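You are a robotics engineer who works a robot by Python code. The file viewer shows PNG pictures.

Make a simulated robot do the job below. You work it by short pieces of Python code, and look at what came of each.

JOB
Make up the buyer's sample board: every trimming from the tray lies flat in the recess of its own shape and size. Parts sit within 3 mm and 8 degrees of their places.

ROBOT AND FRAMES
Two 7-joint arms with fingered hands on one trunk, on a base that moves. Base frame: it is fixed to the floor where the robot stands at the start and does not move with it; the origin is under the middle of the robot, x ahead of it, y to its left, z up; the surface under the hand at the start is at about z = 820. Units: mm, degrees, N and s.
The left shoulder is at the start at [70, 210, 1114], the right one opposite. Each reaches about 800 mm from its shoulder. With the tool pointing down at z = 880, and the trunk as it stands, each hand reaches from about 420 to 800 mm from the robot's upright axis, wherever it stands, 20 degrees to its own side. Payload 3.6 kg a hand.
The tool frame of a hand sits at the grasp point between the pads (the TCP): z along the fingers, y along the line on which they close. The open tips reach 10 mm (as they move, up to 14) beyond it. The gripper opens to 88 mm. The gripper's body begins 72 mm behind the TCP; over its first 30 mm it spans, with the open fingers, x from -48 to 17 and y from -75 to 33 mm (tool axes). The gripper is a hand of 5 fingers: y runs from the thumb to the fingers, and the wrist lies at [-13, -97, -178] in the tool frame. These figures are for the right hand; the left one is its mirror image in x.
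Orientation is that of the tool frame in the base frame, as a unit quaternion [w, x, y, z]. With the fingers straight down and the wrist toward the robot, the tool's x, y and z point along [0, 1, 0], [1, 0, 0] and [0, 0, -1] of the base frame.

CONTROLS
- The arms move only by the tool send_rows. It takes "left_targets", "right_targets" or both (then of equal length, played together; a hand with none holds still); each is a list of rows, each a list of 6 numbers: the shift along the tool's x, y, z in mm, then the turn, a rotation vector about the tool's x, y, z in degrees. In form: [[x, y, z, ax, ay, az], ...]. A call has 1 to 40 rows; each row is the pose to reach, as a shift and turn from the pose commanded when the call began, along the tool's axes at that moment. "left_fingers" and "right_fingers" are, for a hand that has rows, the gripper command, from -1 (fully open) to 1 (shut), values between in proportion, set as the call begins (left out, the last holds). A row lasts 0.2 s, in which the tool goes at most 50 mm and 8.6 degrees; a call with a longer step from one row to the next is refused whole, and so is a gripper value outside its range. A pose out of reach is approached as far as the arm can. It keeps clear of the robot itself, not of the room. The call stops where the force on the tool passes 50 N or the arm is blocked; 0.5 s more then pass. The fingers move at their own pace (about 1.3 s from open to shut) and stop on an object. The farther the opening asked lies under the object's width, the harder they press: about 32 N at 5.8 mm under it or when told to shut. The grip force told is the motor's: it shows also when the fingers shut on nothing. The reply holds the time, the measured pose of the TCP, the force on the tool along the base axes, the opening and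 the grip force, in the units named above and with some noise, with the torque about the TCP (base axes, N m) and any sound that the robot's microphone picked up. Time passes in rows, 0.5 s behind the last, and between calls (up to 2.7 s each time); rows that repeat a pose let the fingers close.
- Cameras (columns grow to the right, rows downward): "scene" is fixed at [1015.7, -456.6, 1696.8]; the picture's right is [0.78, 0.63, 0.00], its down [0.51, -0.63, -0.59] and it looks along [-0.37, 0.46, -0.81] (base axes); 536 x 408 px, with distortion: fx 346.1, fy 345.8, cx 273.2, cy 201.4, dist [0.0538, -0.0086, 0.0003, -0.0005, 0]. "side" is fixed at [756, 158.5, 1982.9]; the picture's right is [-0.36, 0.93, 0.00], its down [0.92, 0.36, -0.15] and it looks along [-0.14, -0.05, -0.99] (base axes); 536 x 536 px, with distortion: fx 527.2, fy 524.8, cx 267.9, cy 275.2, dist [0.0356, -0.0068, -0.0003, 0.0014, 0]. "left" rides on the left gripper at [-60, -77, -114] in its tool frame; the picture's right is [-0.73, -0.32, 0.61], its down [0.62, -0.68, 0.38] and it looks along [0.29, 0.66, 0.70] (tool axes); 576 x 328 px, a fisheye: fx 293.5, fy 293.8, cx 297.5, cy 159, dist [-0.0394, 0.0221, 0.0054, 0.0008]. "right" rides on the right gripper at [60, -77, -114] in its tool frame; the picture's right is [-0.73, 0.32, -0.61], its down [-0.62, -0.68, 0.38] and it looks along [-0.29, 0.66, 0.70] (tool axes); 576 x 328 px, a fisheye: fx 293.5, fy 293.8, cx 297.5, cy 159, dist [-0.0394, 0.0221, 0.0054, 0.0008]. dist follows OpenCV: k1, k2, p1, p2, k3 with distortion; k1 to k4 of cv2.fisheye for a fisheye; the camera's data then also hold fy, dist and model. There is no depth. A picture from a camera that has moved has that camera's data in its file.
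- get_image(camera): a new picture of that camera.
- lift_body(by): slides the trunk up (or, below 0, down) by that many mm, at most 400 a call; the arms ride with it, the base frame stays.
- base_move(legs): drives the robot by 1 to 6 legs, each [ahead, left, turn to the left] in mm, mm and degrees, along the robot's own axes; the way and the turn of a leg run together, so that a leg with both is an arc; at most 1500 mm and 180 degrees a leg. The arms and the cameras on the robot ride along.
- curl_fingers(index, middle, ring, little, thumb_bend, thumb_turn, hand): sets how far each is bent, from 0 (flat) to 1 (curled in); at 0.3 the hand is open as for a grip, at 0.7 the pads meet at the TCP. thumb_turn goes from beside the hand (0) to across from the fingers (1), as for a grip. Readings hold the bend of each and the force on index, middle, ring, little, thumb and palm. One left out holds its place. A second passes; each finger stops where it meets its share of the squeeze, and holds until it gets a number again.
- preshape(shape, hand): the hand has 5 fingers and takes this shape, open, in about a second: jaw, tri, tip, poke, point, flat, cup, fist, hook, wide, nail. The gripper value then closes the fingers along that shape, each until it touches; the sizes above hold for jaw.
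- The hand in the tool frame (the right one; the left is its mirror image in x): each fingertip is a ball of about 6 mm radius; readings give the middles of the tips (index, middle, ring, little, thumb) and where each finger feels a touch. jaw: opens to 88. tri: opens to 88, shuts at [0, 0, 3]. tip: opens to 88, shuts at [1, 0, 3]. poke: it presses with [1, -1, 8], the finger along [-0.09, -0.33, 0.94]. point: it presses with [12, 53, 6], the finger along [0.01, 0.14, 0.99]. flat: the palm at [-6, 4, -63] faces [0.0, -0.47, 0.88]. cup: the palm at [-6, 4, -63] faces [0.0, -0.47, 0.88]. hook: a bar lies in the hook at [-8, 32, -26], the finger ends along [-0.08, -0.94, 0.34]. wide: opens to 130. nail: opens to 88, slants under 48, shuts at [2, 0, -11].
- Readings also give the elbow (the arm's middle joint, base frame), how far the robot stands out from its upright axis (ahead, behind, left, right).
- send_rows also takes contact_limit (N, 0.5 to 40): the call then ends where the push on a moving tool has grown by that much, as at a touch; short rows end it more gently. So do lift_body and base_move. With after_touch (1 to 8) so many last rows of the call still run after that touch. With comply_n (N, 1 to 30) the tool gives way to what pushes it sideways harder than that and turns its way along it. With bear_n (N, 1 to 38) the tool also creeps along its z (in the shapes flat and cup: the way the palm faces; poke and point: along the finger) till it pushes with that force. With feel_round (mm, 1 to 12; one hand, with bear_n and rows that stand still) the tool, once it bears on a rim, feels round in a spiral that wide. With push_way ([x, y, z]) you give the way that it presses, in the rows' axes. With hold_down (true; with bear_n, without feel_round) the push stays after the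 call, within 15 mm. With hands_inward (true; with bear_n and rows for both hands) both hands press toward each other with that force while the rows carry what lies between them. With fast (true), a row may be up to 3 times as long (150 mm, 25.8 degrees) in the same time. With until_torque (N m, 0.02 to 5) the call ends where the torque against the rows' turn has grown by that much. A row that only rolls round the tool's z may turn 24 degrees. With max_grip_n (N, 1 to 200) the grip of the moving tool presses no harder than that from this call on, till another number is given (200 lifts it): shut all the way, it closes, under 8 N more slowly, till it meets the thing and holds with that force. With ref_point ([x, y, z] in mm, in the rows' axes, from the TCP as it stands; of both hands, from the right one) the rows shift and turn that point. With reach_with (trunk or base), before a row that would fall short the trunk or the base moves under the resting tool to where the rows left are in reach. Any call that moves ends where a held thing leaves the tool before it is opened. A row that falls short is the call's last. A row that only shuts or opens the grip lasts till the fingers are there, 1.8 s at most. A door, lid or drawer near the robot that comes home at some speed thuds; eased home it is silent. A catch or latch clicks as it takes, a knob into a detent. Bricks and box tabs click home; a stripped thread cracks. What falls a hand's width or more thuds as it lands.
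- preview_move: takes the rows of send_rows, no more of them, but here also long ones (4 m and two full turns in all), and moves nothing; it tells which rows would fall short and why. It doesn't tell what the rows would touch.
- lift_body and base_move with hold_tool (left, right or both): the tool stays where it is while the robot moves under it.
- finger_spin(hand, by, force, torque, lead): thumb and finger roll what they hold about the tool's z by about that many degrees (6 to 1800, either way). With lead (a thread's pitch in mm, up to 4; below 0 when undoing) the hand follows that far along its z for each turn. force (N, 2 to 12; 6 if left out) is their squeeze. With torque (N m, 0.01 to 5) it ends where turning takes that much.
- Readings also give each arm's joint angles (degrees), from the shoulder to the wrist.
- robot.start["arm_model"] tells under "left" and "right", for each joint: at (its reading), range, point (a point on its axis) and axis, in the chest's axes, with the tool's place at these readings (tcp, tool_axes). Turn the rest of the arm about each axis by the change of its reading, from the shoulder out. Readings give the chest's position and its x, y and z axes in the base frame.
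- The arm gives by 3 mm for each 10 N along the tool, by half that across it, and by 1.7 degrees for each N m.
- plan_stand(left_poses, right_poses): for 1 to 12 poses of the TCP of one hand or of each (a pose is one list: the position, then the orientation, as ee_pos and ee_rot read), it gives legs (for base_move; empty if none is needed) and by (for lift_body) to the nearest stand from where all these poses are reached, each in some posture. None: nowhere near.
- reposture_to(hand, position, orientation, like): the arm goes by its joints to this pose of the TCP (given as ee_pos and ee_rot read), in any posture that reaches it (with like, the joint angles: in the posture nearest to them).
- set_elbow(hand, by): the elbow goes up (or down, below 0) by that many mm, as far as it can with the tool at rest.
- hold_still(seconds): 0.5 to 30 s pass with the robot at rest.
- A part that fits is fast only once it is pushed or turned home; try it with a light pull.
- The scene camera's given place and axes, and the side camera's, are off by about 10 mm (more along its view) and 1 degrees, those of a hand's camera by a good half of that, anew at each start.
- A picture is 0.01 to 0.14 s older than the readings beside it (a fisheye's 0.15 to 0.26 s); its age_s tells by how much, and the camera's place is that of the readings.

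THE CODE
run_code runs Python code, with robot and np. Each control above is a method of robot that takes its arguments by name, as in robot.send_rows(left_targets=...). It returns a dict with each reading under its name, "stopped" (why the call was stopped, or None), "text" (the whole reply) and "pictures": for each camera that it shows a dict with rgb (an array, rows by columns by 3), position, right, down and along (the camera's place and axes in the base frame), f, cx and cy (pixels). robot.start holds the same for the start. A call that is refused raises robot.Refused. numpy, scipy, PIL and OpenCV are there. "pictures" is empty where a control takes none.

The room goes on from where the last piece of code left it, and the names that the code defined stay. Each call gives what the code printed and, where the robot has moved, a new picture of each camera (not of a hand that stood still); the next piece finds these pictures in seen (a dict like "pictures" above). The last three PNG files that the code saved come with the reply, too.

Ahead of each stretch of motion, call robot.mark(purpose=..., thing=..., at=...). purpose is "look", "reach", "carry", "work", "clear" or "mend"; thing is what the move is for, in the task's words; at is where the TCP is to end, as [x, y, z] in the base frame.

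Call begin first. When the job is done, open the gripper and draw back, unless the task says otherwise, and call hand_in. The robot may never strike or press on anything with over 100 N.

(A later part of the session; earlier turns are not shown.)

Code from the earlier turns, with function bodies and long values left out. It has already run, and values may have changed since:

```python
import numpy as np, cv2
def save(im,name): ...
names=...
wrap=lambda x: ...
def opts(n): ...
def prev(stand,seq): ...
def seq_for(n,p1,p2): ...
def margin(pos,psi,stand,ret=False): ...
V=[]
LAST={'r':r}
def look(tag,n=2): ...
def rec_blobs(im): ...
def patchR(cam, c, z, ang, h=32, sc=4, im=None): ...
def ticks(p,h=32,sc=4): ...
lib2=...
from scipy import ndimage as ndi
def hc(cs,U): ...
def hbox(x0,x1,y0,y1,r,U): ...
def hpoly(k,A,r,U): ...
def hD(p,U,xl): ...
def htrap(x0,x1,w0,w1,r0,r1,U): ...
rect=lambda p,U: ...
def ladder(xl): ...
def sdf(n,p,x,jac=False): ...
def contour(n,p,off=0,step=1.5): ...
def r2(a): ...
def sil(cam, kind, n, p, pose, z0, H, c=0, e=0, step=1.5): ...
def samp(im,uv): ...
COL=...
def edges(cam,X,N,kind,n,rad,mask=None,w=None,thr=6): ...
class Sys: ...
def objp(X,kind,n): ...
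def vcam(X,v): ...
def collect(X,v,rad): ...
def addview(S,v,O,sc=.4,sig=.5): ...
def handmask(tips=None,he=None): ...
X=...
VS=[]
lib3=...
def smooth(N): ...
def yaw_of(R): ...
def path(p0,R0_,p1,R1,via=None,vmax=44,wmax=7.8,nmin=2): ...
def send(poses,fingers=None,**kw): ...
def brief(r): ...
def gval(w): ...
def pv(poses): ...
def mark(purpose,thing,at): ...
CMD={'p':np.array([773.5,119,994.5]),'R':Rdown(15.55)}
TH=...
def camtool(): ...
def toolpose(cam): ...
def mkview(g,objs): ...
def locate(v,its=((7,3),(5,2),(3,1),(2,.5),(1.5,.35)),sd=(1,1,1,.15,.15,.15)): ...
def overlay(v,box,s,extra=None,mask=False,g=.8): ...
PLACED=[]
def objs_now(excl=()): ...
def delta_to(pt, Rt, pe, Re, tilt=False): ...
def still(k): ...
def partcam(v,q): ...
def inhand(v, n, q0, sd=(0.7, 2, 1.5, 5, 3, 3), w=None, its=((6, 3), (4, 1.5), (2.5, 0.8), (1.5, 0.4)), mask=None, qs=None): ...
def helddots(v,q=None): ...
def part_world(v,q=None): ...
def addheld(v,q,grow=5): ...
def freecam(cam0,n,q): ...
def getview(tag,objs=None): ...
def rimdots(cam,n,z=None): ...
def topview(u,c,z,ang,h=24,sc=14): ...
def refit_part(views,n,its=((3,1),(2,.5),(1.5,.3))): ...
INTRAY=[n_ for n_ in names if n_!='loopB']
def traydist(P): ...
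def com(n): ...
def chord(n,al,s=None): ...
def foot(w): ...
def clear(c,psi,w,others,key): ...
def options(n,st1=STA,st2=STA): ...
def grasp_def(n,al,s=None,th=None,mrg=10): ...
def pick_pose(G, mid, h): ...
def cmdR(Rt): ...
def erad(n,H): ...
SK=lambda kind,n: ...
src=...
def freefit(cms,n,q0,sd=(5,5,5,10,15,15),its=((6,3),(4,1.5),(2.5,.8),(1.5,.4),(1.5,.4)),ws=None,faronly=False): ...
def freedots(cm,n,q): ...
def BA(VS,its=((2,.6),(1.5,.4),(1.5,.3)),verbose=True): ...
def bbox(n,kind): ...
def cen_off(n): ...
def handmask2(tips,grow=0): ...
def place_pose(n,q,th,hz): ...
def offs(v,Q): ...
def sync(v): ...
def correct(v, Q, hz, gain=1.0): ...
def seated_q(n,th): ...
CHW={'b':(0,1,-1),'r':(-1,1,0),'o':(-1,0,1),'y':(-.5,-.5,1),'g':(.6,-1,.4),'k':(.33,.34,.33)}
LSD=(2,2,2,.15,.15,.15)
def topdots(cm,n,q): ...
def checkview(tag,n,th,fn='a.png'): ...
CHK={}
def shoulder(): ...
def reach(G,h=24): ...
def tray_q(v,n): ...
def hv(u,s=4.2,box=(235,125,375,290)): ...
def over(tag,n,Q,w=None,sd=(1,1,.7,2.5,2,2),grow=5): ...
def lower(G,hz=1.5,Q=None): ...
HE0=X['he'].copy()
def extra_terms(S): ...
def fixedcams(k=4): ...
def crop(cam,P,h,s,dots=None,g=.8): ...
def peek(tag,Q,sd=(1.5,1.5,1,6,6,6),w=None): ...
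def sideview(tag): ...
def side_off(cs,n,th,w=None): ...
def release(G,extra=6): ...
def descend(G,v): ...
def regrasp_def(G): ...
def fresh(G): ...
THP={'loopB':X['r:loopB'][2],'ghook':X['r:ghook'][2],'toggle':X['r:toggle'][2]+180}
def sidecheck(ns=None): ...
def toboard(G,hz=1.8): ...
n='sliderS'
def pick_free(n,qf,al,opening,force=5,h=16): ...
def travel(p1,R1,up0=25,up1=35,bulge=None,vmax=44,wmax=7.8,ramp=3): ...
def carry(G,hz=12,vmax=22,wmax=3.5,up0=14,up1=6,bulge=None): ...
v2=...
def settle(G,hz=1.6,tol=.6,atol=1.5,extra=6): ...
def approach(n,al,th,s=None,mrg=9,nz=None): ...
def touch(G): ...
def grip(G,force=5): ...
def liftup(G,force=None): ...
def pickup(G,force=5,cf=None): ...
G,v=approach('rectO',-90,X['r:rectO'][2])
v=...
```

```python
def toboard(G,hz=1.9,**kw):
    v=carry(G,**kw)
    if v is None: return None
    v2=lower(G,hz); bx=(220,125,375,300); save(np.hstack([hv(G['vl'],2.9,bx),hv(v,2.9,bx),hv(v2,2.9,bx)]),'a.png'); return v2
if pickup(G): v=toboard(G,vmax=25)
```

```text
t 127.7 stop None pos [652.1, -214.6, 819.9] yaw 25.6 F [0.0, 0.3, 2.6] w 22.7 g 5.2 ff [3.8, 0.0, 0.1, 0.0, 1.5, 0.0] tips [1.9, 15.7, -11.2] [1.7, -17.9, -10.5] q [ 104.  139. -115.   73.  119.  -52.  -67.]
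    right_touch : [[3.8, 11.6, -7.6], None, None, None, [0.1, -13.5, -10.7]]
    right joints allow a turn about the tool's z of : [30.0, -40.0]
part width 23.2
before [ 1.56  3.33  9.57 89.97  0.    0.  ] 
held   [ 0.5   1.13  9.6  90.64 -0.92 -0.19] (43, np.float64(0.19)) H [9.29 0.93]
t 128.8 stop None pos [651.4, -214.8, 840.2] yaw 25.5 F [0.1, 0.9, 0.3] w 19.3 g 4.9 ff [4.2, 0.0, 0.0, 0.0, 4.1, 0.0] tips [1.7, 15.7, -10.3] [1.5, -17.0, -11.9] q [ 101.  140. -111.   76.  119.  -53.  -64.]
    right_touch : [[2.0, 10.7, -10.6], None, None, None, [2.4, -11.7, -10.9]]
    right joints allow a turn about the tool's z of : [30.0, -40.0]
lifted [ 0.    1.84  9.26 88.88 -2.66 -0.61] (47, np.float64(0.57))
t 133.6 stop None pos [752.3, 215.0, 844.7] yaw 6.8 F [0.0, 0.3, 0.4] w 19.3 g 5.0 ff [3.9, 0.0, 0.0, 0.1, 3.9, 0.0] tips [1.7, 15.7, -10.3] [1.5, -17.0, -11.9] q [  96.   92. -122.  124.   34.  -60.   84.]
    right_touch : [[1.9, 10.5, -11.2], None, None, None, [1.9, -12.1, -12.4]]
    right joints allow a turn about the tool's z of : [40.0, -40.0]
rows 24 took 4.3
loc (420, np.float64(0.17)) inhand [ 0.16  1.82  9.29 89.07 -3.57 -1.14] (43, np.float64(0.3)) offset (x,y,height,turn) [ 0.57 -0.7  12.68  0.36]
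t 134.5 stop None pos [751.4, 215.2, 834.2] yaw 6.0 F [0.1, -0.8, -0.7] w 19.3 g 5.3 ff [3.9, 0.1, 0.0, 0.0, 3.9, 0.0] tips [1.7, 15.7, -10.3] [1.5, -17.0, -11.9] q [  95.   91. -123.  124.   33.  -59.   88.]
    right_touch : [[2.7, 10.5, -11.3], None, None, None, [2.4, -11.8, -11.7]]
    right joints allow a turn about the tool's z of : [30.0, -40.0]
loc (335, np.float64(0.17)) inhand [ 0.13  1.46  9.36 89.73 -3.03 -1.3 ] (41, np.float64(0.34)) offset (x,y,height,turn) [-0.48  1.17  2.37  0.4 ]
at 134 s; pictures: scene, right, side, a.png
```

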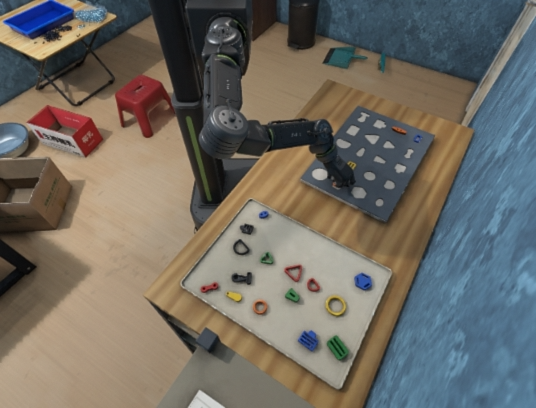

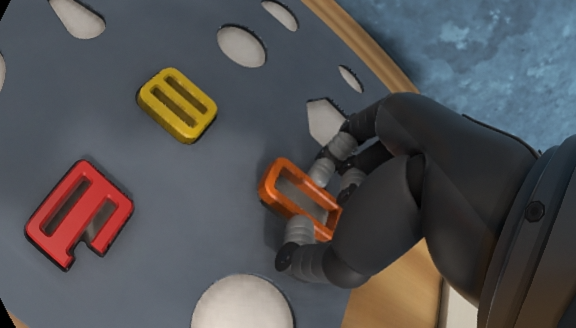

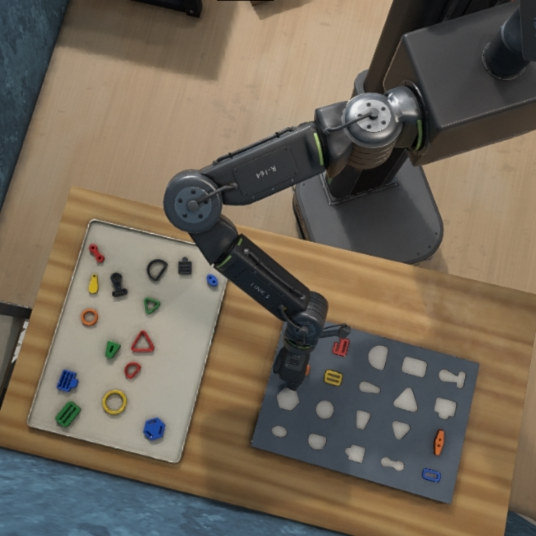

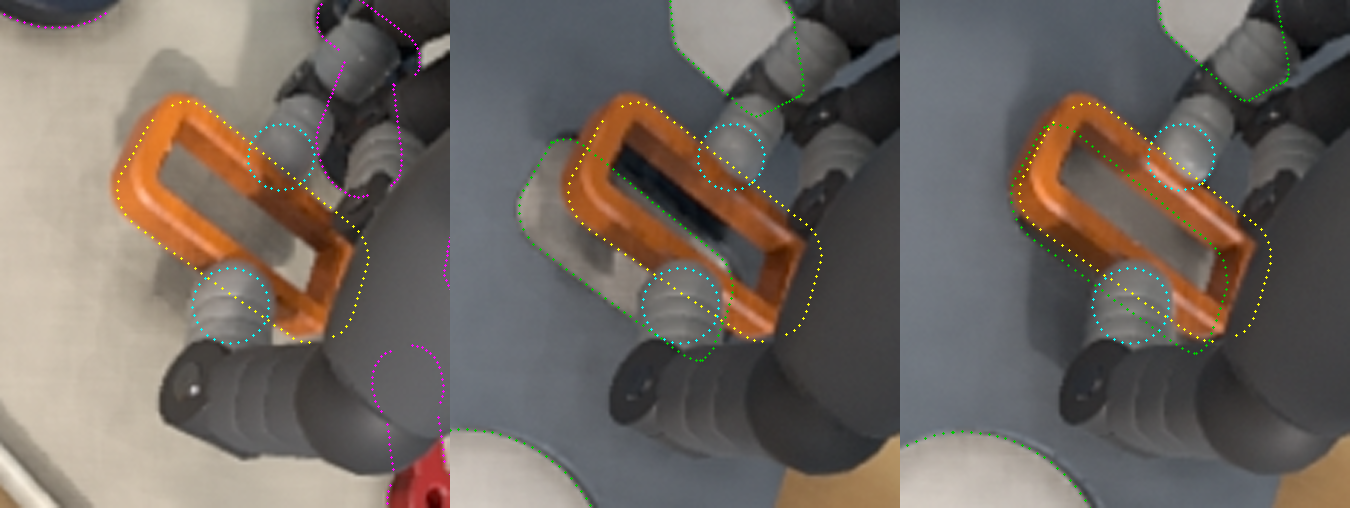

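```python
_edges0=edges
def edges(cam,X_,N,kind,n,rad,mask=None,w=None,thr=6):
    if kind=='r' or cam.model!='fisheye' or COL[n]=='k': return _edges0(cam,X_,N,kind,n,rad,mask,w,thr)
    uv=cam.proj(X_); T3=np.c_[-N[:,1],N[:,0],np.zeros(len(N))]; N3=np.c_[N,np.zeros(len(N))]
    t=cam.proj(X_+.1*T3)-uv; t/=np.linalg.norm(t,axis=1)[:,None]; nv=(cam.proj(X_+.1*N3)-uv)/.1
    m=np.c_[t[:,1],-t[:,0]]; s=(m*nv).sum(1); m*=np.sign(s)[:,None]; s=np.abs(s)
    Hh,Ww=cam.im.shape[:2]; ok=(uv[:,0]>4)&(uv[:,0]<Ww-5)&(uv[:,1]>4)&(uv[:,1]<Hh-5)
    if mask is not None: ok&=~mask[np.clip(uv[:,1].round().astype(int),0,Hh-1),np.clip(uv[:,0].round().astype(int),0,Ww-1)]
    st=np.arange(-rad-1.5,rad+1.51,.25); im=cam.im.astype(np.float32)
    pr=sum(samp(im,uv[:,None]+m[:,None]*st[None,:,None]+t[:,None]*k) for k in(-.6,0,.6))/3
    lin=pr@np.array(CHW[COL[n]],np.float32); nrm=lin/(pr.max(-1)+12)
    g=ndi.gaussian_filter1d(lin,2,axis=1,order=1,mode='nearest')*4; gn=ndi.gaussian_filter1d(nrm,2.5,axis=1,order=1,mode='nearest')*4
    gw=gn*np.exp(-.5*(st/(rad*1.5))**2); j=gw[:,5:-5].argmax(1)+5; ii=np.arange(len(uv))
    for _ in range(3): j=np.clip(j+(gn[ii,j+1]>gn[ii,j])-1*(gn[ii,j-1]>gn[ii,j]),4,len(st)-5)
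    ok&=(j>4)&(j<len(st)-5)&(gn[ii,j]>.06); j0=j.copy()
    for _ in range(3): j=np.clip(j+(g[ii,j+1]>g[ii,j])-1*(g[ii,j-1]>g[ii,j]),1,len(st)-2)
    pk=(g[ii,j]>=g[ii,j-1])&(g[ii,j]>=g[ii,j+1])
    def sub(g,j): den=g[ii,j-1]-2*g[ii,j]+g[ii,j+1]; return st[j]+.25*np.clip(.5*(g[ii,j-1]-g[ii,j+1])/np.where(den<0,den,-1),-1,1)
    o=np.where(pk,sub(g,j),sub(gn,j0))
    return ok,uv+m*o[:,None],s,g[ii,j]
n='rectO'
S=BA(VS,its=((2.5,.6),(1.5,.4),(1.5,.3)))
for k in names: print(k,X['h:'+k],X['e:'+k],end=' | ')
print()
vc=G['vc']; locate(vc,sd=LSD); q0=tray_q(vc,n); print(q0); print(inhand(vc,n,q0,sd=(3,2,.5,6,3,3),mask=vc['hmask'],its=((4,1.5),(2.5,.8),(1.5,.4))))
for u in (G['vl'],G['vp']):
    print(inhand(u,n,vc['q'],sd=(1.2,2,.7,3.5,2.5,2.5),mask=u['hmask'],its=((4,1.5),(2.5,.8),(1.5,.4))))
locate(G['vp'],sd=LSD); print(offs(G['vp'],G['vp']['q']))
bx=(240,135,360,260); save(np.hstack([hv(u,3.7,bx) for u in (G['vt'],vc,G['vp'])]),'a.png')
```

```text
[('sliderS_ph54', 589, 0.19), ('rectO_h58', 687, 0.15), ('rectO_t59', 662, 0.16), ('rectO_ph62', 414, 0.15)]
he [-1.07  0.16 -3.71 -0.81  0.15  0.37] zb [836.72] D [2.64] zt [823.79] c [0.93] B [5.55]
hex [7.66 0.91] [1.06] | ringL [7.97 0.93] [1.88] | sliderL [8.14 0.86] [1.39] | ladderB [8.92 0.93] [1.05] | toggle [12.3   1.02] [0.81] | dS [8.04 0.91] [1.89] | trap [11.68  0.95] [1.41] | triL [7.97 0.89] [1.84] | sliderS [7.44 0.89] [0.9] | ringS [8.41 0.93] [2.05] | loopB [7.41 0.93] [1.] | ghook [7.73 0.98] [0.87] | triS [7.98 0.92] [1.86] | snap [8.09 0.94] [0.9] | pull [8.82 1.06] [1.2] | bone [7.91 0.98] [1.25] | rectO [9.18 0.91] [2.32] | dL [7.89 0.88] [1.41] | ladderK [8.22 0.87] [0.93] | oval [10.56  0.9 ] [1.02] | 
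[ 1.55  3.38  9.57 89.96  0.    0.  ]
(array([ 0.34,  3.21,  9.54, 90.58, -0.06,  0.55]), array([0.43, 0.21, 0.48, 1.23, 1.54, 1.22]), 54, np.float64(0.11))
(array([-0.21,  3.85,  9.35, 90.74,  0.5 ,  1.52]), array([0.47, 0.22, 0.61, 1.13, 1.31, 1.14]), 55, np.float64(0.13))
(array([-0.19,  4.07,  9.72, 91.66,  0.95, -1.35]), array([0.46, 0.24, 0.6 , 1.25, 1.48, 1.32]), 55, np.float64(0.27))
[-1.06  3.7   2.78  2.37]
at 134 s; pictures: a.png
```

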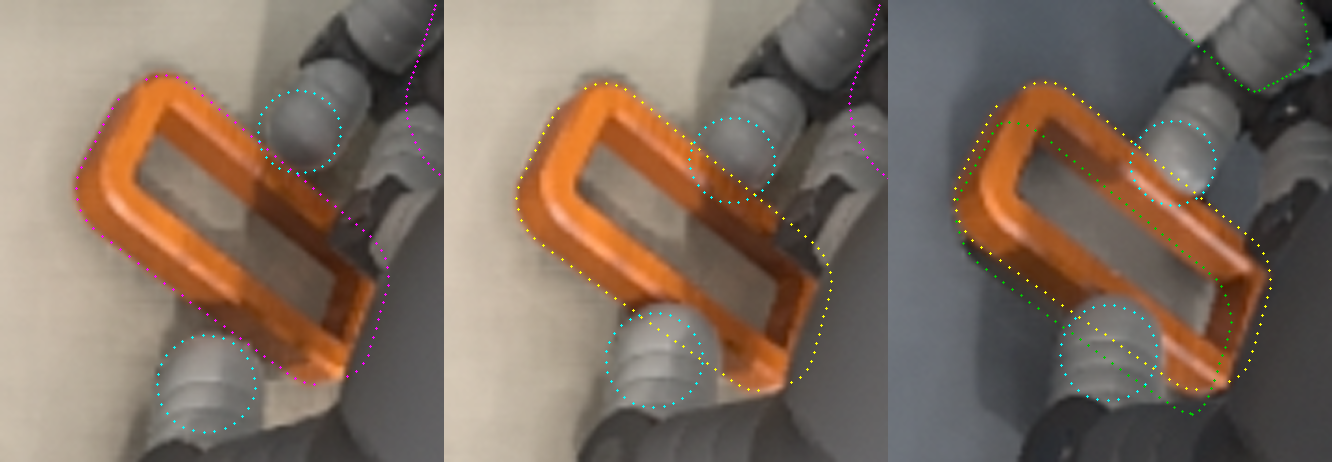

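```python
G['vp']['q']=(G['vp']['q']+G['vl']['q'])/2
v=lower(G,2.0); im=hv(v,4,(240,135,360,260)); v=settle(G); save(im,'b.png')
```

```text
t 135.0 stop None pos [752.9, 211.9, 834.5] yaw 4.2 F [-0.2, 0.6, -0.3] w 19.3 g 5.2 ff [3.9, 0.0, 0.1, 0.1, 3.9, 0.0] tips [1.7, 15.7, -10.3] [1.5, -17.0, -11.9] q [  95.   91. -123.  123.   33.  -60.   89.]
    right_touch : [[2.2, 10.3, -10.9], None, None, None, [2.2, -11.7, -12.4]]
    right joints allow a turn about the tool's z of : [40.0, -40.0]
loc (321, np.float64(0.16)) inhand [-0.18  3.98  9.5  91.14  0.64  0.46] (55, np.float64(0.33)) offset (x,y,height,turn) [-0.11  0.98  1.73  0.19]
t 135.7 stop None pos [751.5, 212.5, 833.8] yaw 4.1 F [-0.6, 0.0, 1.1] w 19.2 g 5.0 ff [4.7, 0.0, 0.1, 0.0, 4.7, 0.0] tips [1.7, 15.7, -10.3] [1.5, -17.0, -11.9] q [  94.   91. -123.  123.   33.  -60.   89.]
    right_touch : [[1.3, 10.9, -9.7], None, None, None, [2.3, -12.4, -11.3]]
    right joints allow a turn about the tool's z of : [40.0, -40.0]
loc (327, np.float64(0.17)) inhand [-0.21  3.71  9.53 90.29  0.64  0.14] (55, np.float64(0.21)) offset (x,y,height,turn) [ 0.35 -0.64  1.02 -1.1 ]
t 138.2 stop None pos [753.8, 212.4, 857.9] yaw 4.1 F [0.8, 0.6, 0.1] w 28.7 g 0.1 ff [0.0, 0.1, 0.1, 0.1, 0.0, 0.0] tips [0.6, 21.5, -9.5] [1.3, -21.1, -10.4] q [  96.   93. -119.  125.   37.  -63.   85.]
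    right joints allow a turn about the tool's z of : [20.0, -140.0]
if seated: offset [-0.75  0.98] turn 0.4 (52, np.float64(0.58)) loc (406, np.float64(0.16)) (on the rim it would seem shifted by [ 1.64 -1.01] )
at 138 s; pictures: scene, right, side, a.png, b.png
```

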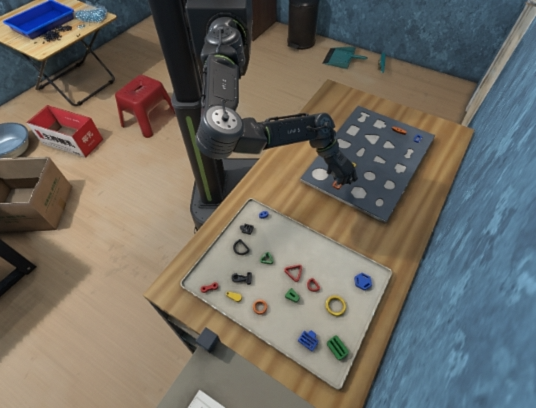

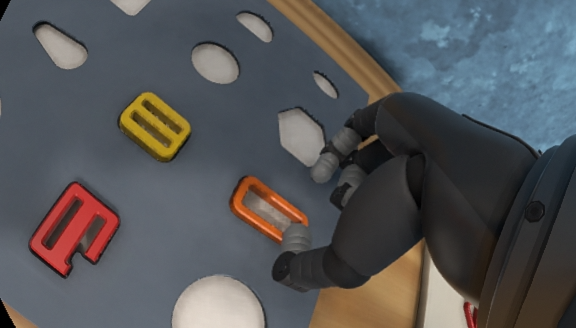

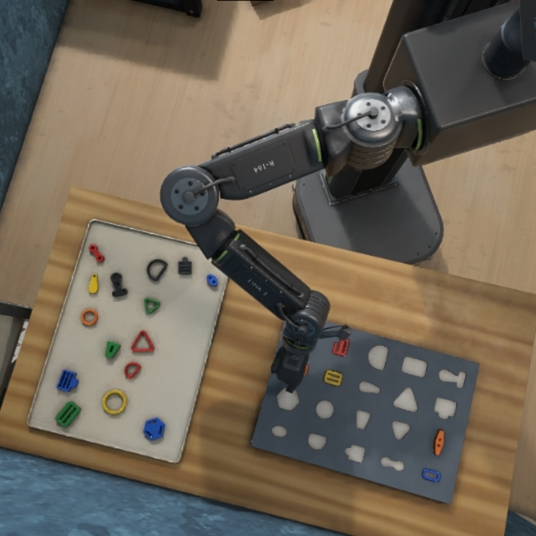

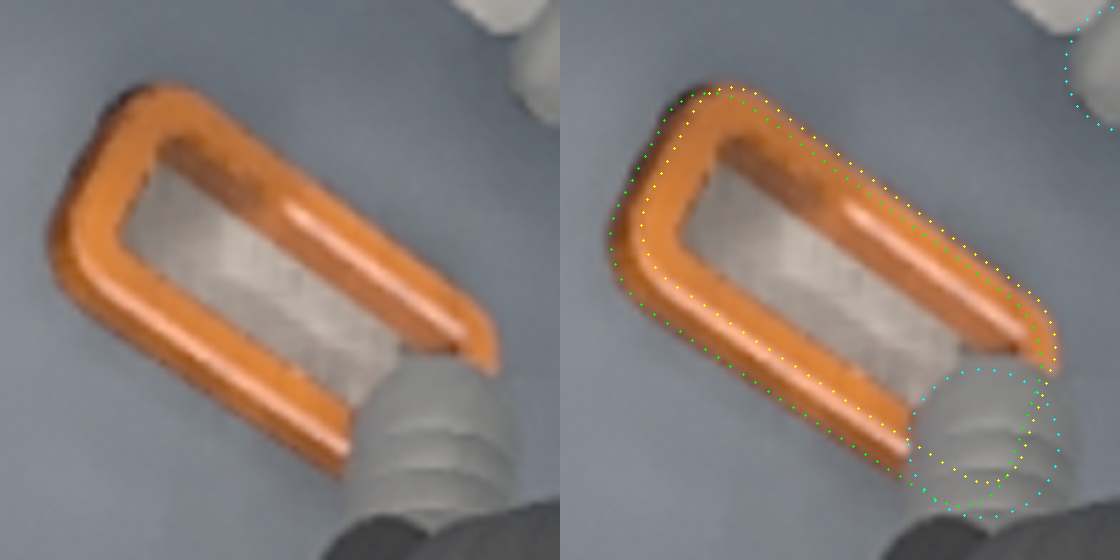

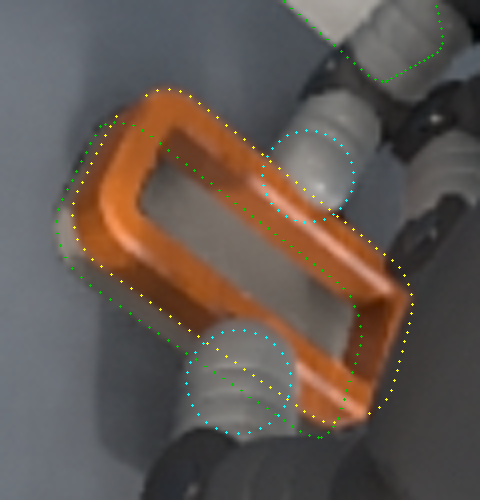

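```python
def objp(X,kind,n):
    if kind=='r': return 'r:'+n,'zb',X['zb'][0],X['D'][0],0,0
    H,c=X['h:'+n]
    if kind=='q': return 'q:'+n,'zb',X['zb'][0]-X['D'][0],H,c,erad(n,H)
    return 'p:'+n,'zt',X['zt'][0],H,c,erad(n,H)
src2=src.replace("        if ok.sum()>=6:","        if kind=='q': ok&=fr>.5\n        if ok.sum()>=6:").replace("S.add(r,Js,w);","Js=({k:j for k,j in Js.items() if k[:2] in('v:','q:')} if kind=='q' else Js); S.add(r,Js,w*(.5 if kind=='q' else 1));")
exec(src2)
def objs_now(excl=()): return [('p',n) for n in INTRAY if n not in excl]+[('r',n) for n in names if n not in PLACED and n not in excl]+[('q',n) for n in PLACED if n not in excl and 'q:'+n in X]
def addplaced(n,views=()):
    q=seated_q(n,THP[n]); X['q:'+n]=np.array([q[0],q[1],q[3]]); k='q:'+n; q0=X[k].copy()
    for rad,sc_ in ((3,1),(2,.5),(1.5,.3)):
        S=Sys(X,[k])
        for u in views:
            u2=dict(u); u2['objs']=[('q',n)]; addview(S,u2,collect(X,u2,rad),sc_)
        S.prior(k,q0,[1,1,2]); S.solve()
    for u in views:
        if ('q',n) not in u['objs']: u['objs']=u['objs']+[('q',n)]
    Q0[n]=q0; return X[k]-q0
Q0={}; THP['sliderS']=X['r:sliderS'][2]
uR=CHK['rectO']; uS=CHK['sliderS']; uT=CHK['toggle']
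for u in (uR,uS,uT): locate(u,sd=LSD); VS.append(u)
print(addplaced('rectO',[uR]),addplaced('sliderS',[uR,uS]),addplaced('ghook',[uR,uS]),addplaced('toggle',[uT]),addplaced('loopB',[uT]))
_et2=extra_terms
def extra_terms(S):
    S.prior('he',HE0,[.05]*6)
    for k in Q0: S.prior('q:'+k,X['q:'+k]*0+[*seated_q(k,THP[k])[:2],THP[k]],[1.5,1.5,3])
def release(G,extra=6):
    n=G['n']
    mark('clear',TH[n],CMD['p']+[0,0,24]); p=CMD['p']
    r=send(still(2)+[(p+[0,0,z],CMD['R']) for z in (5,14,24,24)],gval(G['w']+extra),max_grip_n=200); brief(r)
    PLACED.append(n); v=checkview(n+'_r%d'%len(V),n,G['th']); sync(v); addplaced(n,[v]); VS.append(v); return v
exec(lib2[:0])
_over_src='''
def over(tag,n,Q,w=None,sd=(1,1,.7,2,1.5,1.5),grow=5):
    g=look(tag+str(len(V)),2); v=mkview(g,[o for o in objs_now() if o[0]!='p']); v['held']=n
    addheld(v,Q,grow); l=locate(v,sd=LSD)
    q=inhand(v,n,Q,sd=sd,mask=v['hmask'],w=w,its=((3.5,1.5),(2.5,.8),(1.5,.4))); print('loc',l,'inhand',q[0],q[2:],'offset (x,y,height,turn)',offs(v,q[0]))
    return v
'''
exec(_over_src)
CHW['k']=(.33,.34,.33)
S=BA(VS,its=((1.5,.35),)); sync(uR)
G,v=approach('dL',180,X['r:dL'][2])
if v is not None: v=touch(G)
```

```text
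[-0.6   0.53  0.22] [0.69 0.53 0.22] [ 0.55  0.38 -0.51] [-0.18  0.19  0.74] [-0.42 -0.57 -0.06]
[('rectO_ph62', 418, 0.15), ('rectO_r66', 544, 0.17), ('sliderS_r57', 663, 0.16), ('toggle_r44', 381, 0.14)]
he [-1.07  0.17 -3.71 -0.81  0.14  0.36] zb [836.63] D [2.58] zt [823.75] c [0.94] B [5.54]
w 36.2 psi 78 -> 96 tray [] board []
t 141.4 stop None pos [662.2, -148.4, 845.8] yaw 78.3 F [-0.4, 0.3, -0.5] w 43.7 g 0.0 ff [0.0, 0.1, 0.0, 0.0, 0.0, 0.0] tips [-0.2, 27.8, -11.0] [0.8, -29.3, -11.1] q [  94.  123. -116.   67.  135.  -77. -109.]
    right joints allow a turn about the tool's z of : [110.0, -20.0]
loc (526, np.float64(0.22)) [-2.05  1.14 -0.35  0.07  0.13  0.05] hand off by [ 0.96 -0.41  0.73]
H [7.73 0.87] w 36.2
t 143.7 stop None pos [662.3, -146.9, 820.7] yaw 78.3 F [0.9, 0.3, 4.4] w 43.8 g 0.1 ff [1.4, 0.1, 0.0, 0.0, 2.2, 0.0] tips [-0.2, 27.8, -11.0] [0.8, -29.3, -11.1] q [  98.  122. -122.   64.  135.  -75. -111.]
    left_mean force : [0.04, 0.3, 0.18]
    right_mean force : [0.47, -0.03, 1.01]
    right_touch : [[2.0, 27.0, -3.9], None, None, None, [-1.7, -24.8, -4.3]]
    right joints allow a turn about the tool's z of : [110.0, -20.0]
loc (373, np.float64(0.22)) hand off by (ahead,left,z) [ 0.14 -0.18 -4.71] yaw 0.1
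at 144 s; pictures: scene, right, side, a.png
```

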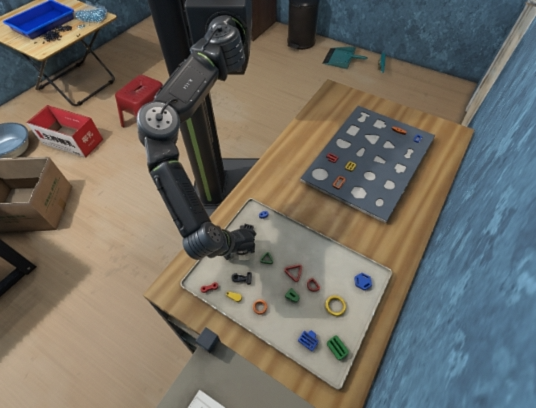

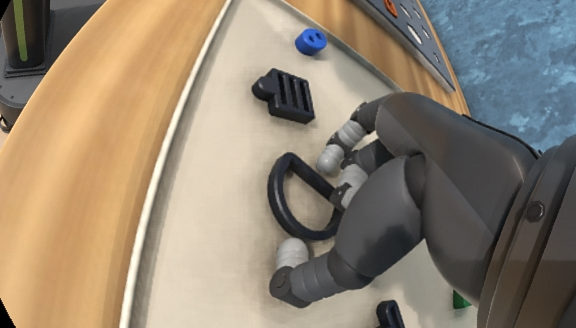

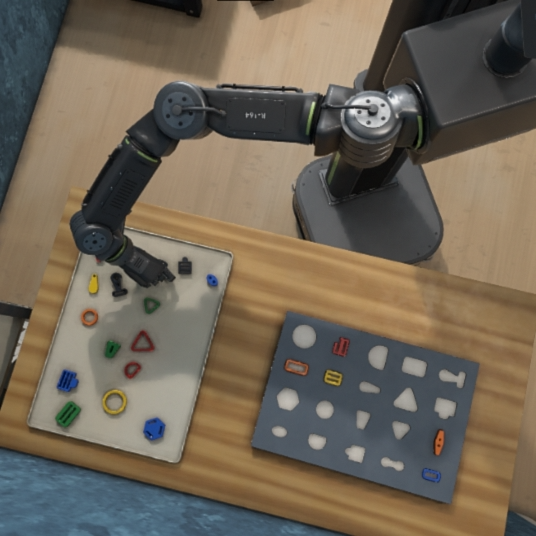

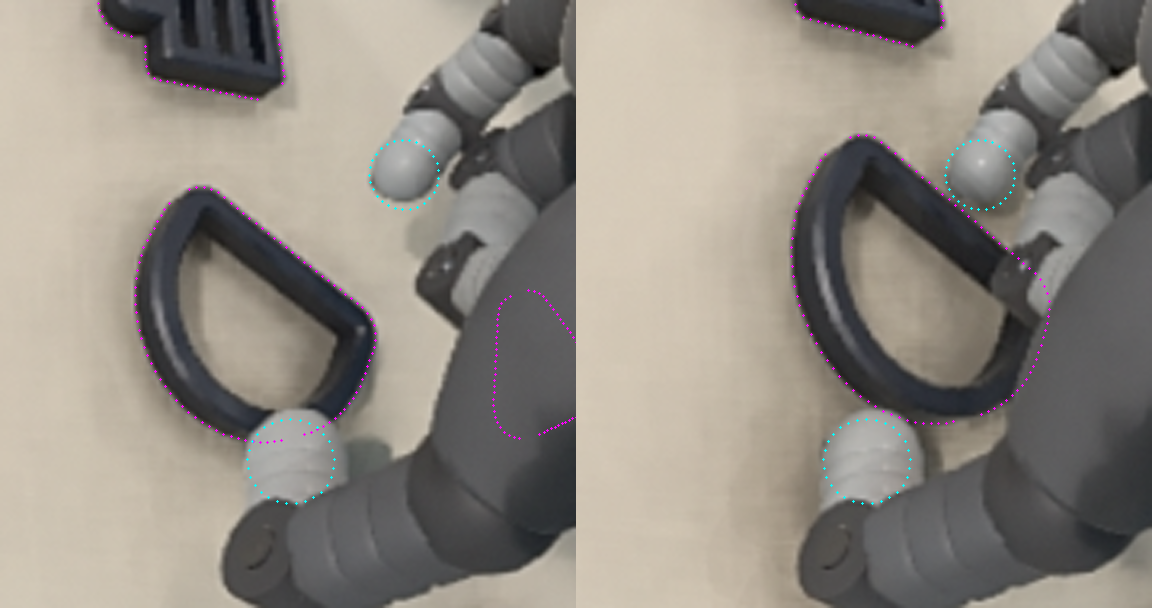

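```python
ok=pickup(G,force=5); print(ok)
```

```text
t 144.5 stop None pos [662.5, -146.8, 821.0] yaw 78.3 F [0.8, 0.2, 1.6] w 34.6 g 4.7 ff [3.0, 0.0, 0.1, 0.0, 1.1, 0.0] tips [0.9, 21.9, -10.7] [0.9, -24.9, -10.9] q [  98.  122. -122.   64.  135.  -75. -111.]
    right_touch : [[2.9, 18.7, -6.3], None, None, None, [0.4, -19.1, -10.8]]
    right joints allow a turn about the tool's z of : [110.0, -20.0]
part width 36.2
before [  1.68   1.24   8.66 179.94   0.     0.  ] 
held   [  2.04   0.99   8.39 180.82   0.67  -0.42] (62, np.float64(0.18)) H [7.68 0.86]
t 145.6 stop None pos [662.1, -145.5, 842.2] yaw 78.2 F [0.1, -0.2, 0.0] w 32.5 g 5.0 ff [5.3, 0.0, 0.0, 0.0, 5.3, 0.1] tips [1.0, 21.7, -11.1] [1.3, -23.1, -12.3] q [  95.  123. -117.   67.  135.  -76. -109.]
    right_touch : [[2.2, 18.4, -10.5], None, None, None, [1.8, -19.6, -11.6]]
    right joints allow a turn about the tool's z of : [110.0, -20.0]
lifted [  2.33   1.64   8.37 179.12   0.57  -0.43] (62, np.float64(0.13))
True
at 146 s; pictures: scene, right, side, a.png
```

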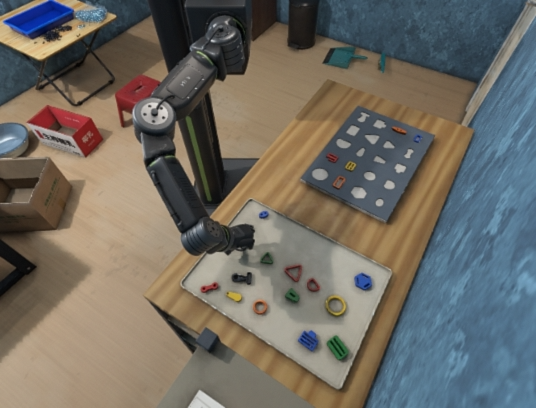

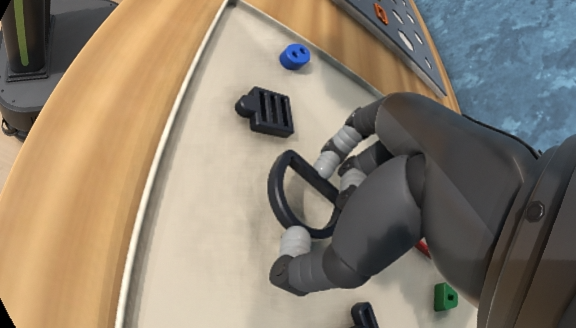

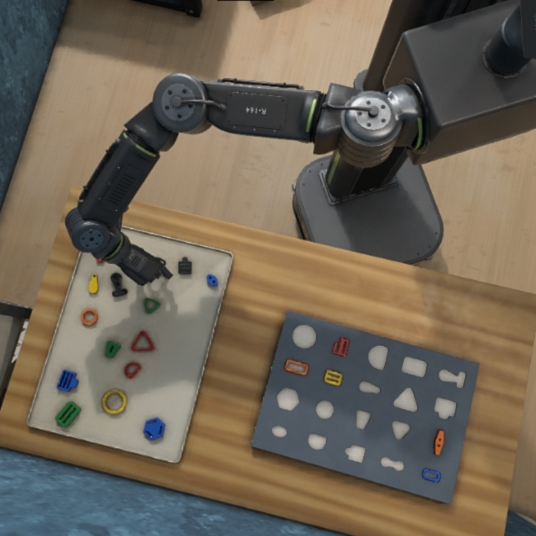

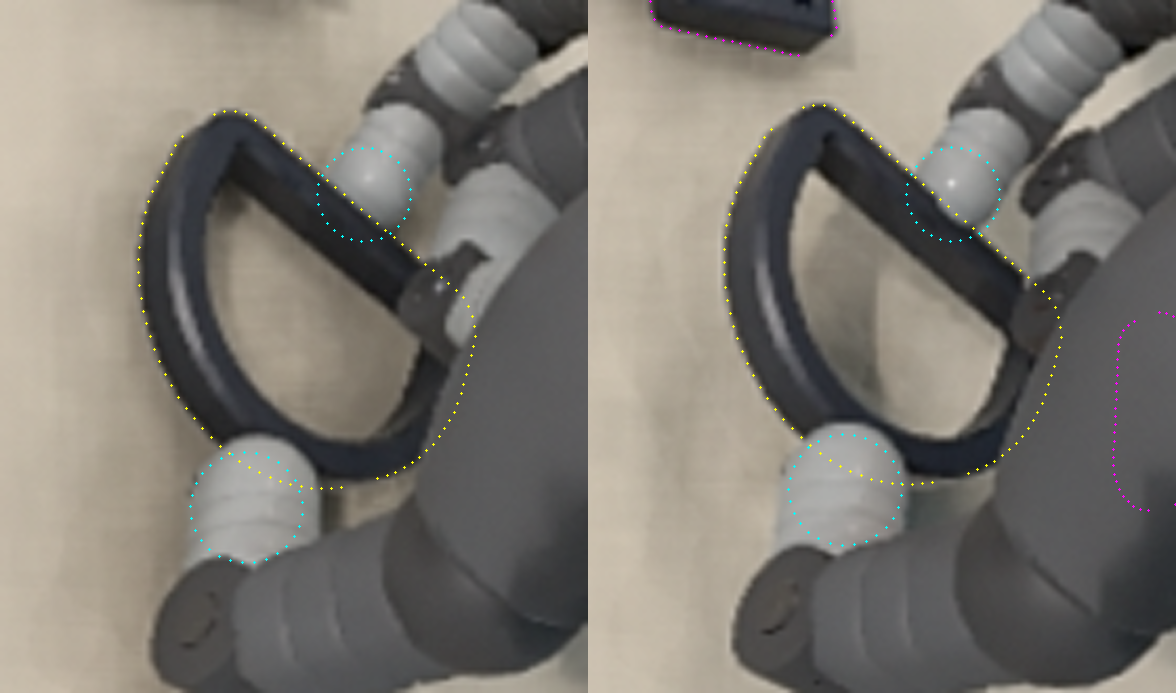

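```python
v=toboard(G)
```

```text
t 152.0 stop None pos [668.6, 369.9, 842.9] yaw 96.8 F [0.5, -0.7, -0.2] w 31.6 g 4.9 ff [4.6, 0.0, 0.0, 0.0, 4.5, 0.0] tips [1.9, 20.8, -10.1] [1.7, -22.9, -11.2] q [  79.   75. -102.  113.   96.  -36.  -29.]
    right_touch : [[2.0, 17.4, -11.3], None, None, None, [2.3, -18.7, -10.6]]
    right joints allow a turn about the tool's z of : [80.0, -160.0]
rows 30 took 5.9
loc (317, np.float64(0.17)) inhand [  2.     1.69   8.21 178.68  -0.11  -1.29] (59, np.float64(0.17)) offset (x,y,height,turn) [-1.14 -0.06 10.18 -0.2 ]
t 152.8 stop None pos [670.6, 368.9, 836.3] yaw 96.8 F [-0.1, 0.4, -0.3] w 31.6 g 4.9 ff [4.5, 0.0, 0.1, 0.1, 4.5, 0.1] tips [1.9, 20.8, -10.1] [1.7, -22.9, -11.2] q [  78.   74. -103.  112.   96.  -35.  -30.]
    right_touch : [[1.4, 18.4, -11.2], None, None, None, [2.0, -19.2, -10.9]]
    right joints allow a turn about the tool's z of : [10.0, -160.0]
loc (293, np.float64(0.18)) inhand [  2.22   1.57   8.08 179.41  -0.19  -1.28] (58, np.float64(0.2)) offset (x,y,height,turn) [-0.29 -0.31  3.61  0.55]
at 153 s; pictures: scene, right, side, a.png
```

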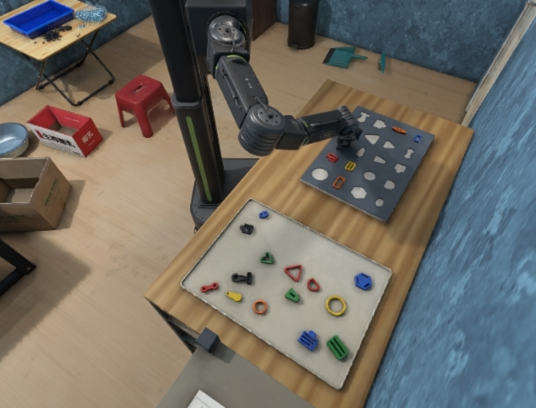

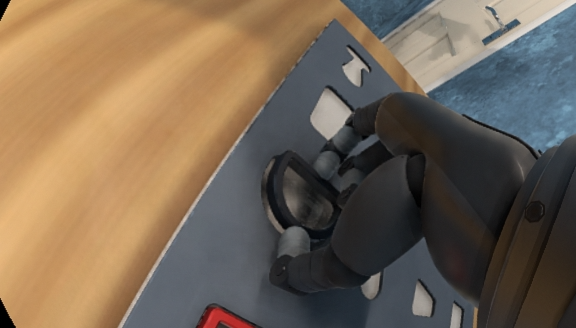

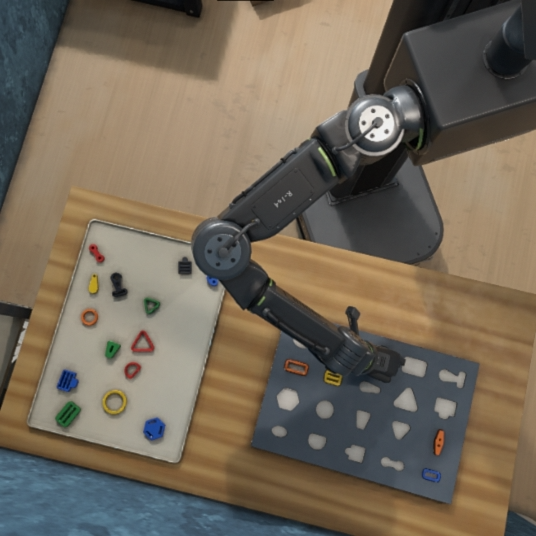

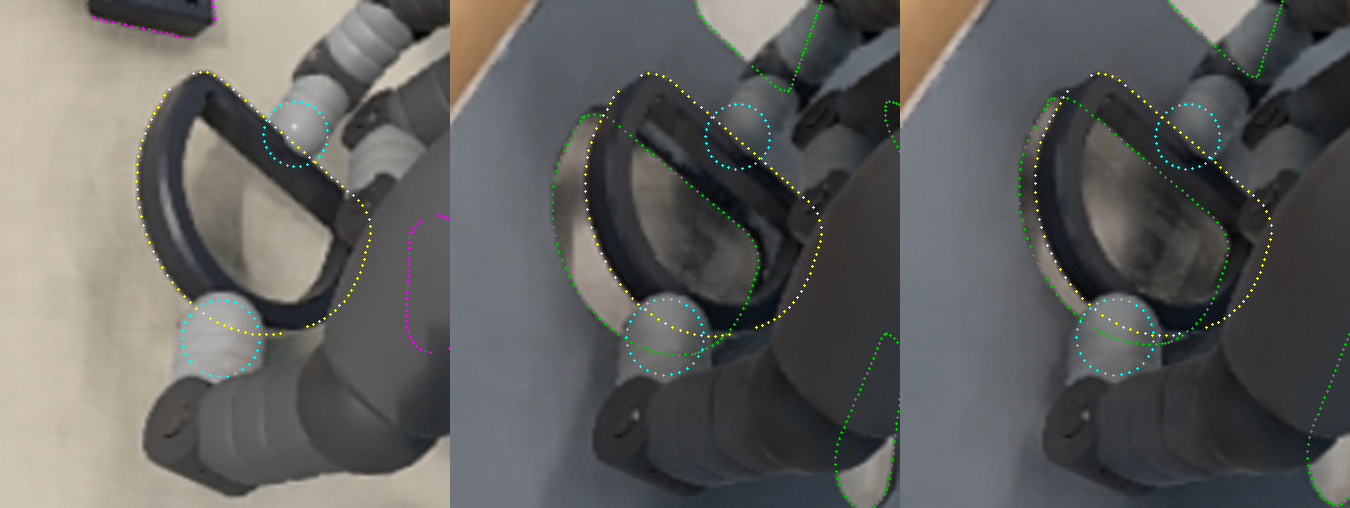

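```python
import inspect
settle(G)
```

```text
t 153.3 stop None pos [669.8, 368.3, 833.9] yaw 96.3 F [0.0, -0.6, -1.2] w 31.6 g 5.2 ff [4.8, 0.0, 0.0, 0.0, 4.8, 0.0] tips [1.9, 20.8, -10.1] [0.2, -22.7, -10.6] q [  78.   74. -103.  112.   95.  -35.  -29.]
    right_touch : [[1.5, 17.8, -11.1], None, None, None, [2.9, -19.2, -10.7]]
    right joints allow a turn about the tool's z of : [10.0, -160.0]
loc (277, np.float64(0.21)) inhand [  2.25   1.48   8.01 179.51  -0.35  -1.37] (58, np.float64(0.17)) offset (x,y,height,turn) [ 0.48 -0.22  1.08  0.17]
t 155.7 stop None pos [669.7, 368.4, 857.5] yaw 96.3 F [-0.1, 0.9, -0.2] w 41.8 g 0.1 ff [0.1, 0.0, 0.0, 0.0, 0.1, 0.0] tips [1.0, 27.6, -10.7] [0.3, -27.7, -11.0] q [  80.   76. -101.  114.   96.  -38.  -27.]
    right joints allow a turn about the tool's z of : [80.0, -120.0]
if seated: offset [-0.6  -0.69] turn -0.7 (66, np.float64(0.2)) loc (295, np.float64(0.21)) (on the rim it would seem shifted by [0.98 1.68] )
at 156 s; pictures: scene, right, side, a.png
```

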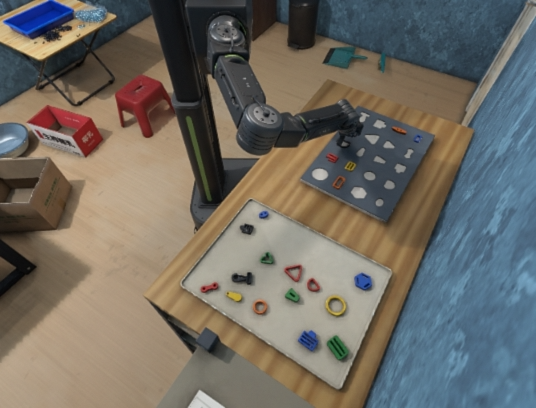

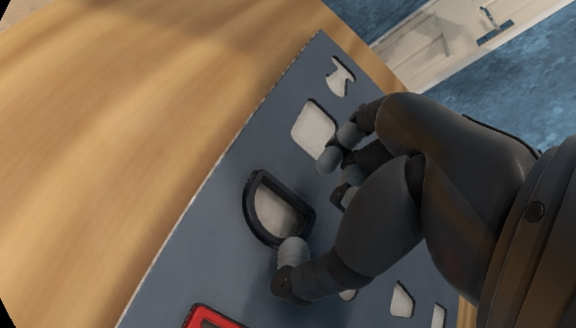

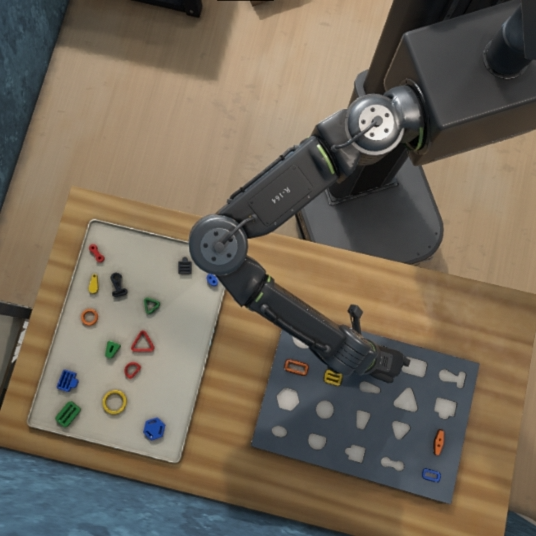

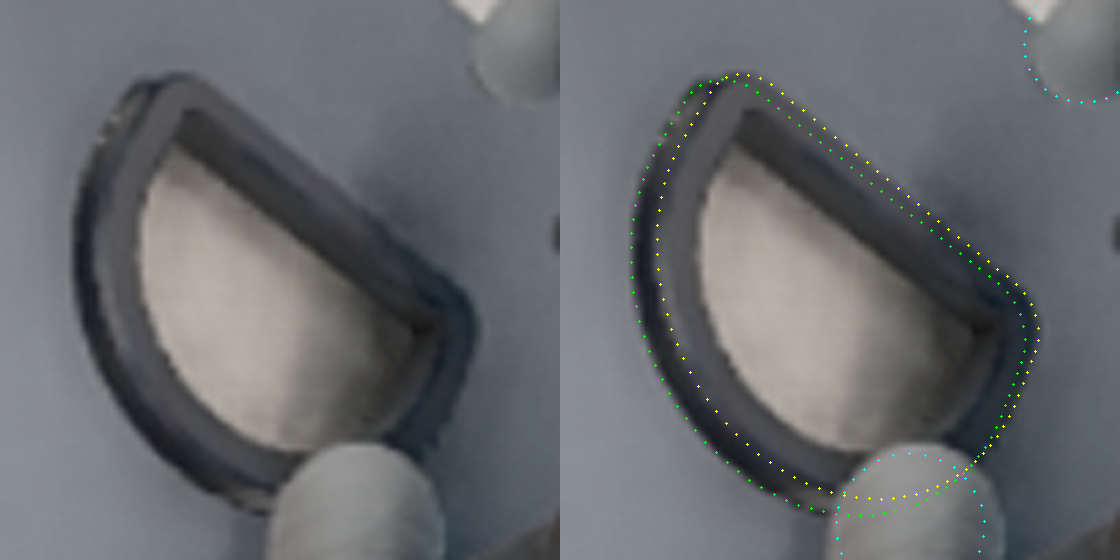

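```python
n='ladderK'
G,v=approach(n,90,X['r:'+n][2])
if v is not None: save(G['im'],'a.png')
```

```text
w 28.4 psi -68 -> 6 tray [] board []
t 161.2 stop None pos [634.7, -85.2, 847.6] yaw -68.1 F [-0.1, -0.8, -0.7] w 37.8 g 0.1 ff [0.0, 0.0, 0.0, 0.0, 0.0, 0.1] tips [1.2, 24.0, -10.7] [0.7, -24.7, -11.8] q [  70.  128. -109.  127.   40.  -72.  125.]
    right joints allow a turn about the tool's z of : [70.0, -360.0]
loc (429, np.float64(0.29)) [-0.56 -0.54  0.02 -0.13  0.13  0.11] hand off by [1.63 2.37 1.71]
H [8.18 0.88] w 28.4
at 161 s; pictures: scene, right, side, a.png
```

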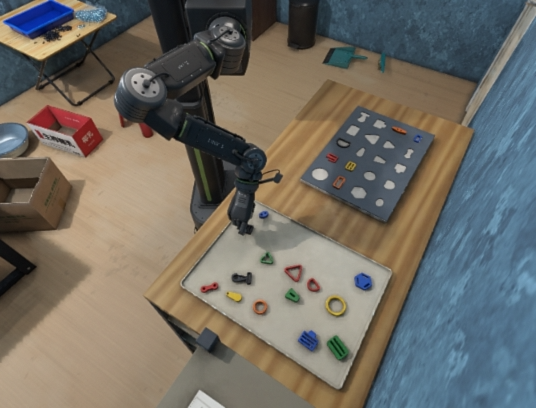

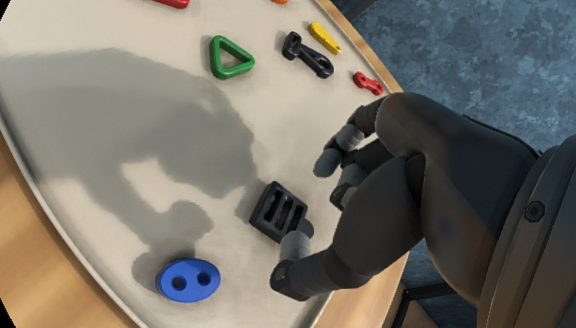

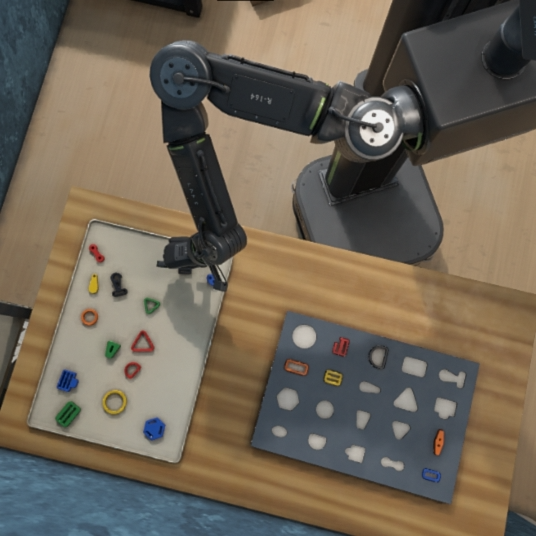

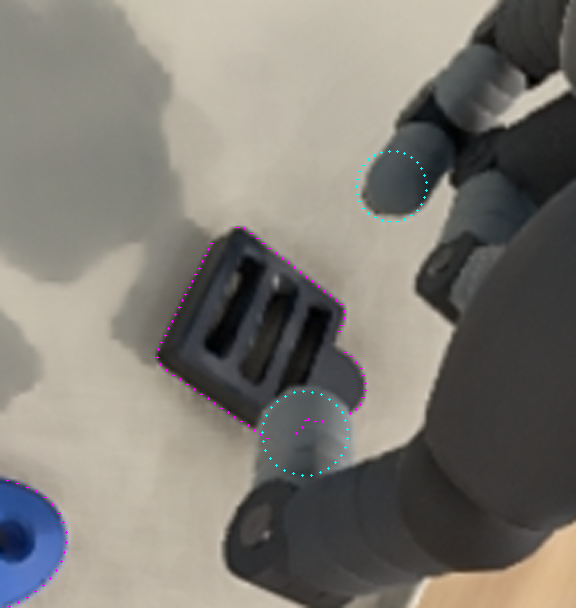

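```python
v=touch(G)
```

```text
t 163.4 stop None pos [633.6, -88.5, 819.4] yaw -68.1 F [0.4, 0.4, 0.7] w 37.8 g 0.2 ff [0.3, 0.0, 0.0, 0.2, 0.0, 0.0] tips [1.2, 24.0, -10.7] [0.7, -24.7, -11.8] q [  67.  123. -114.  124.   37.  -68.  132.]
    left_mean force : [0.01, -0.12, 0.09]
    right_mean force : [-0.05, -0.26, 0.07]
    right_touch : [[4.6, 22.5, -3.4], None, None, None, None]
    right joints allow a turn about the tool's z of : [70.0, -360.0]
loc (399, np.float64(0.3)) hand off by (ahead,left,z) [ 0.5  -0.15 -4.3 ] yaw 0.1
at 163 s; pictures: scene, right, side, a.png
```

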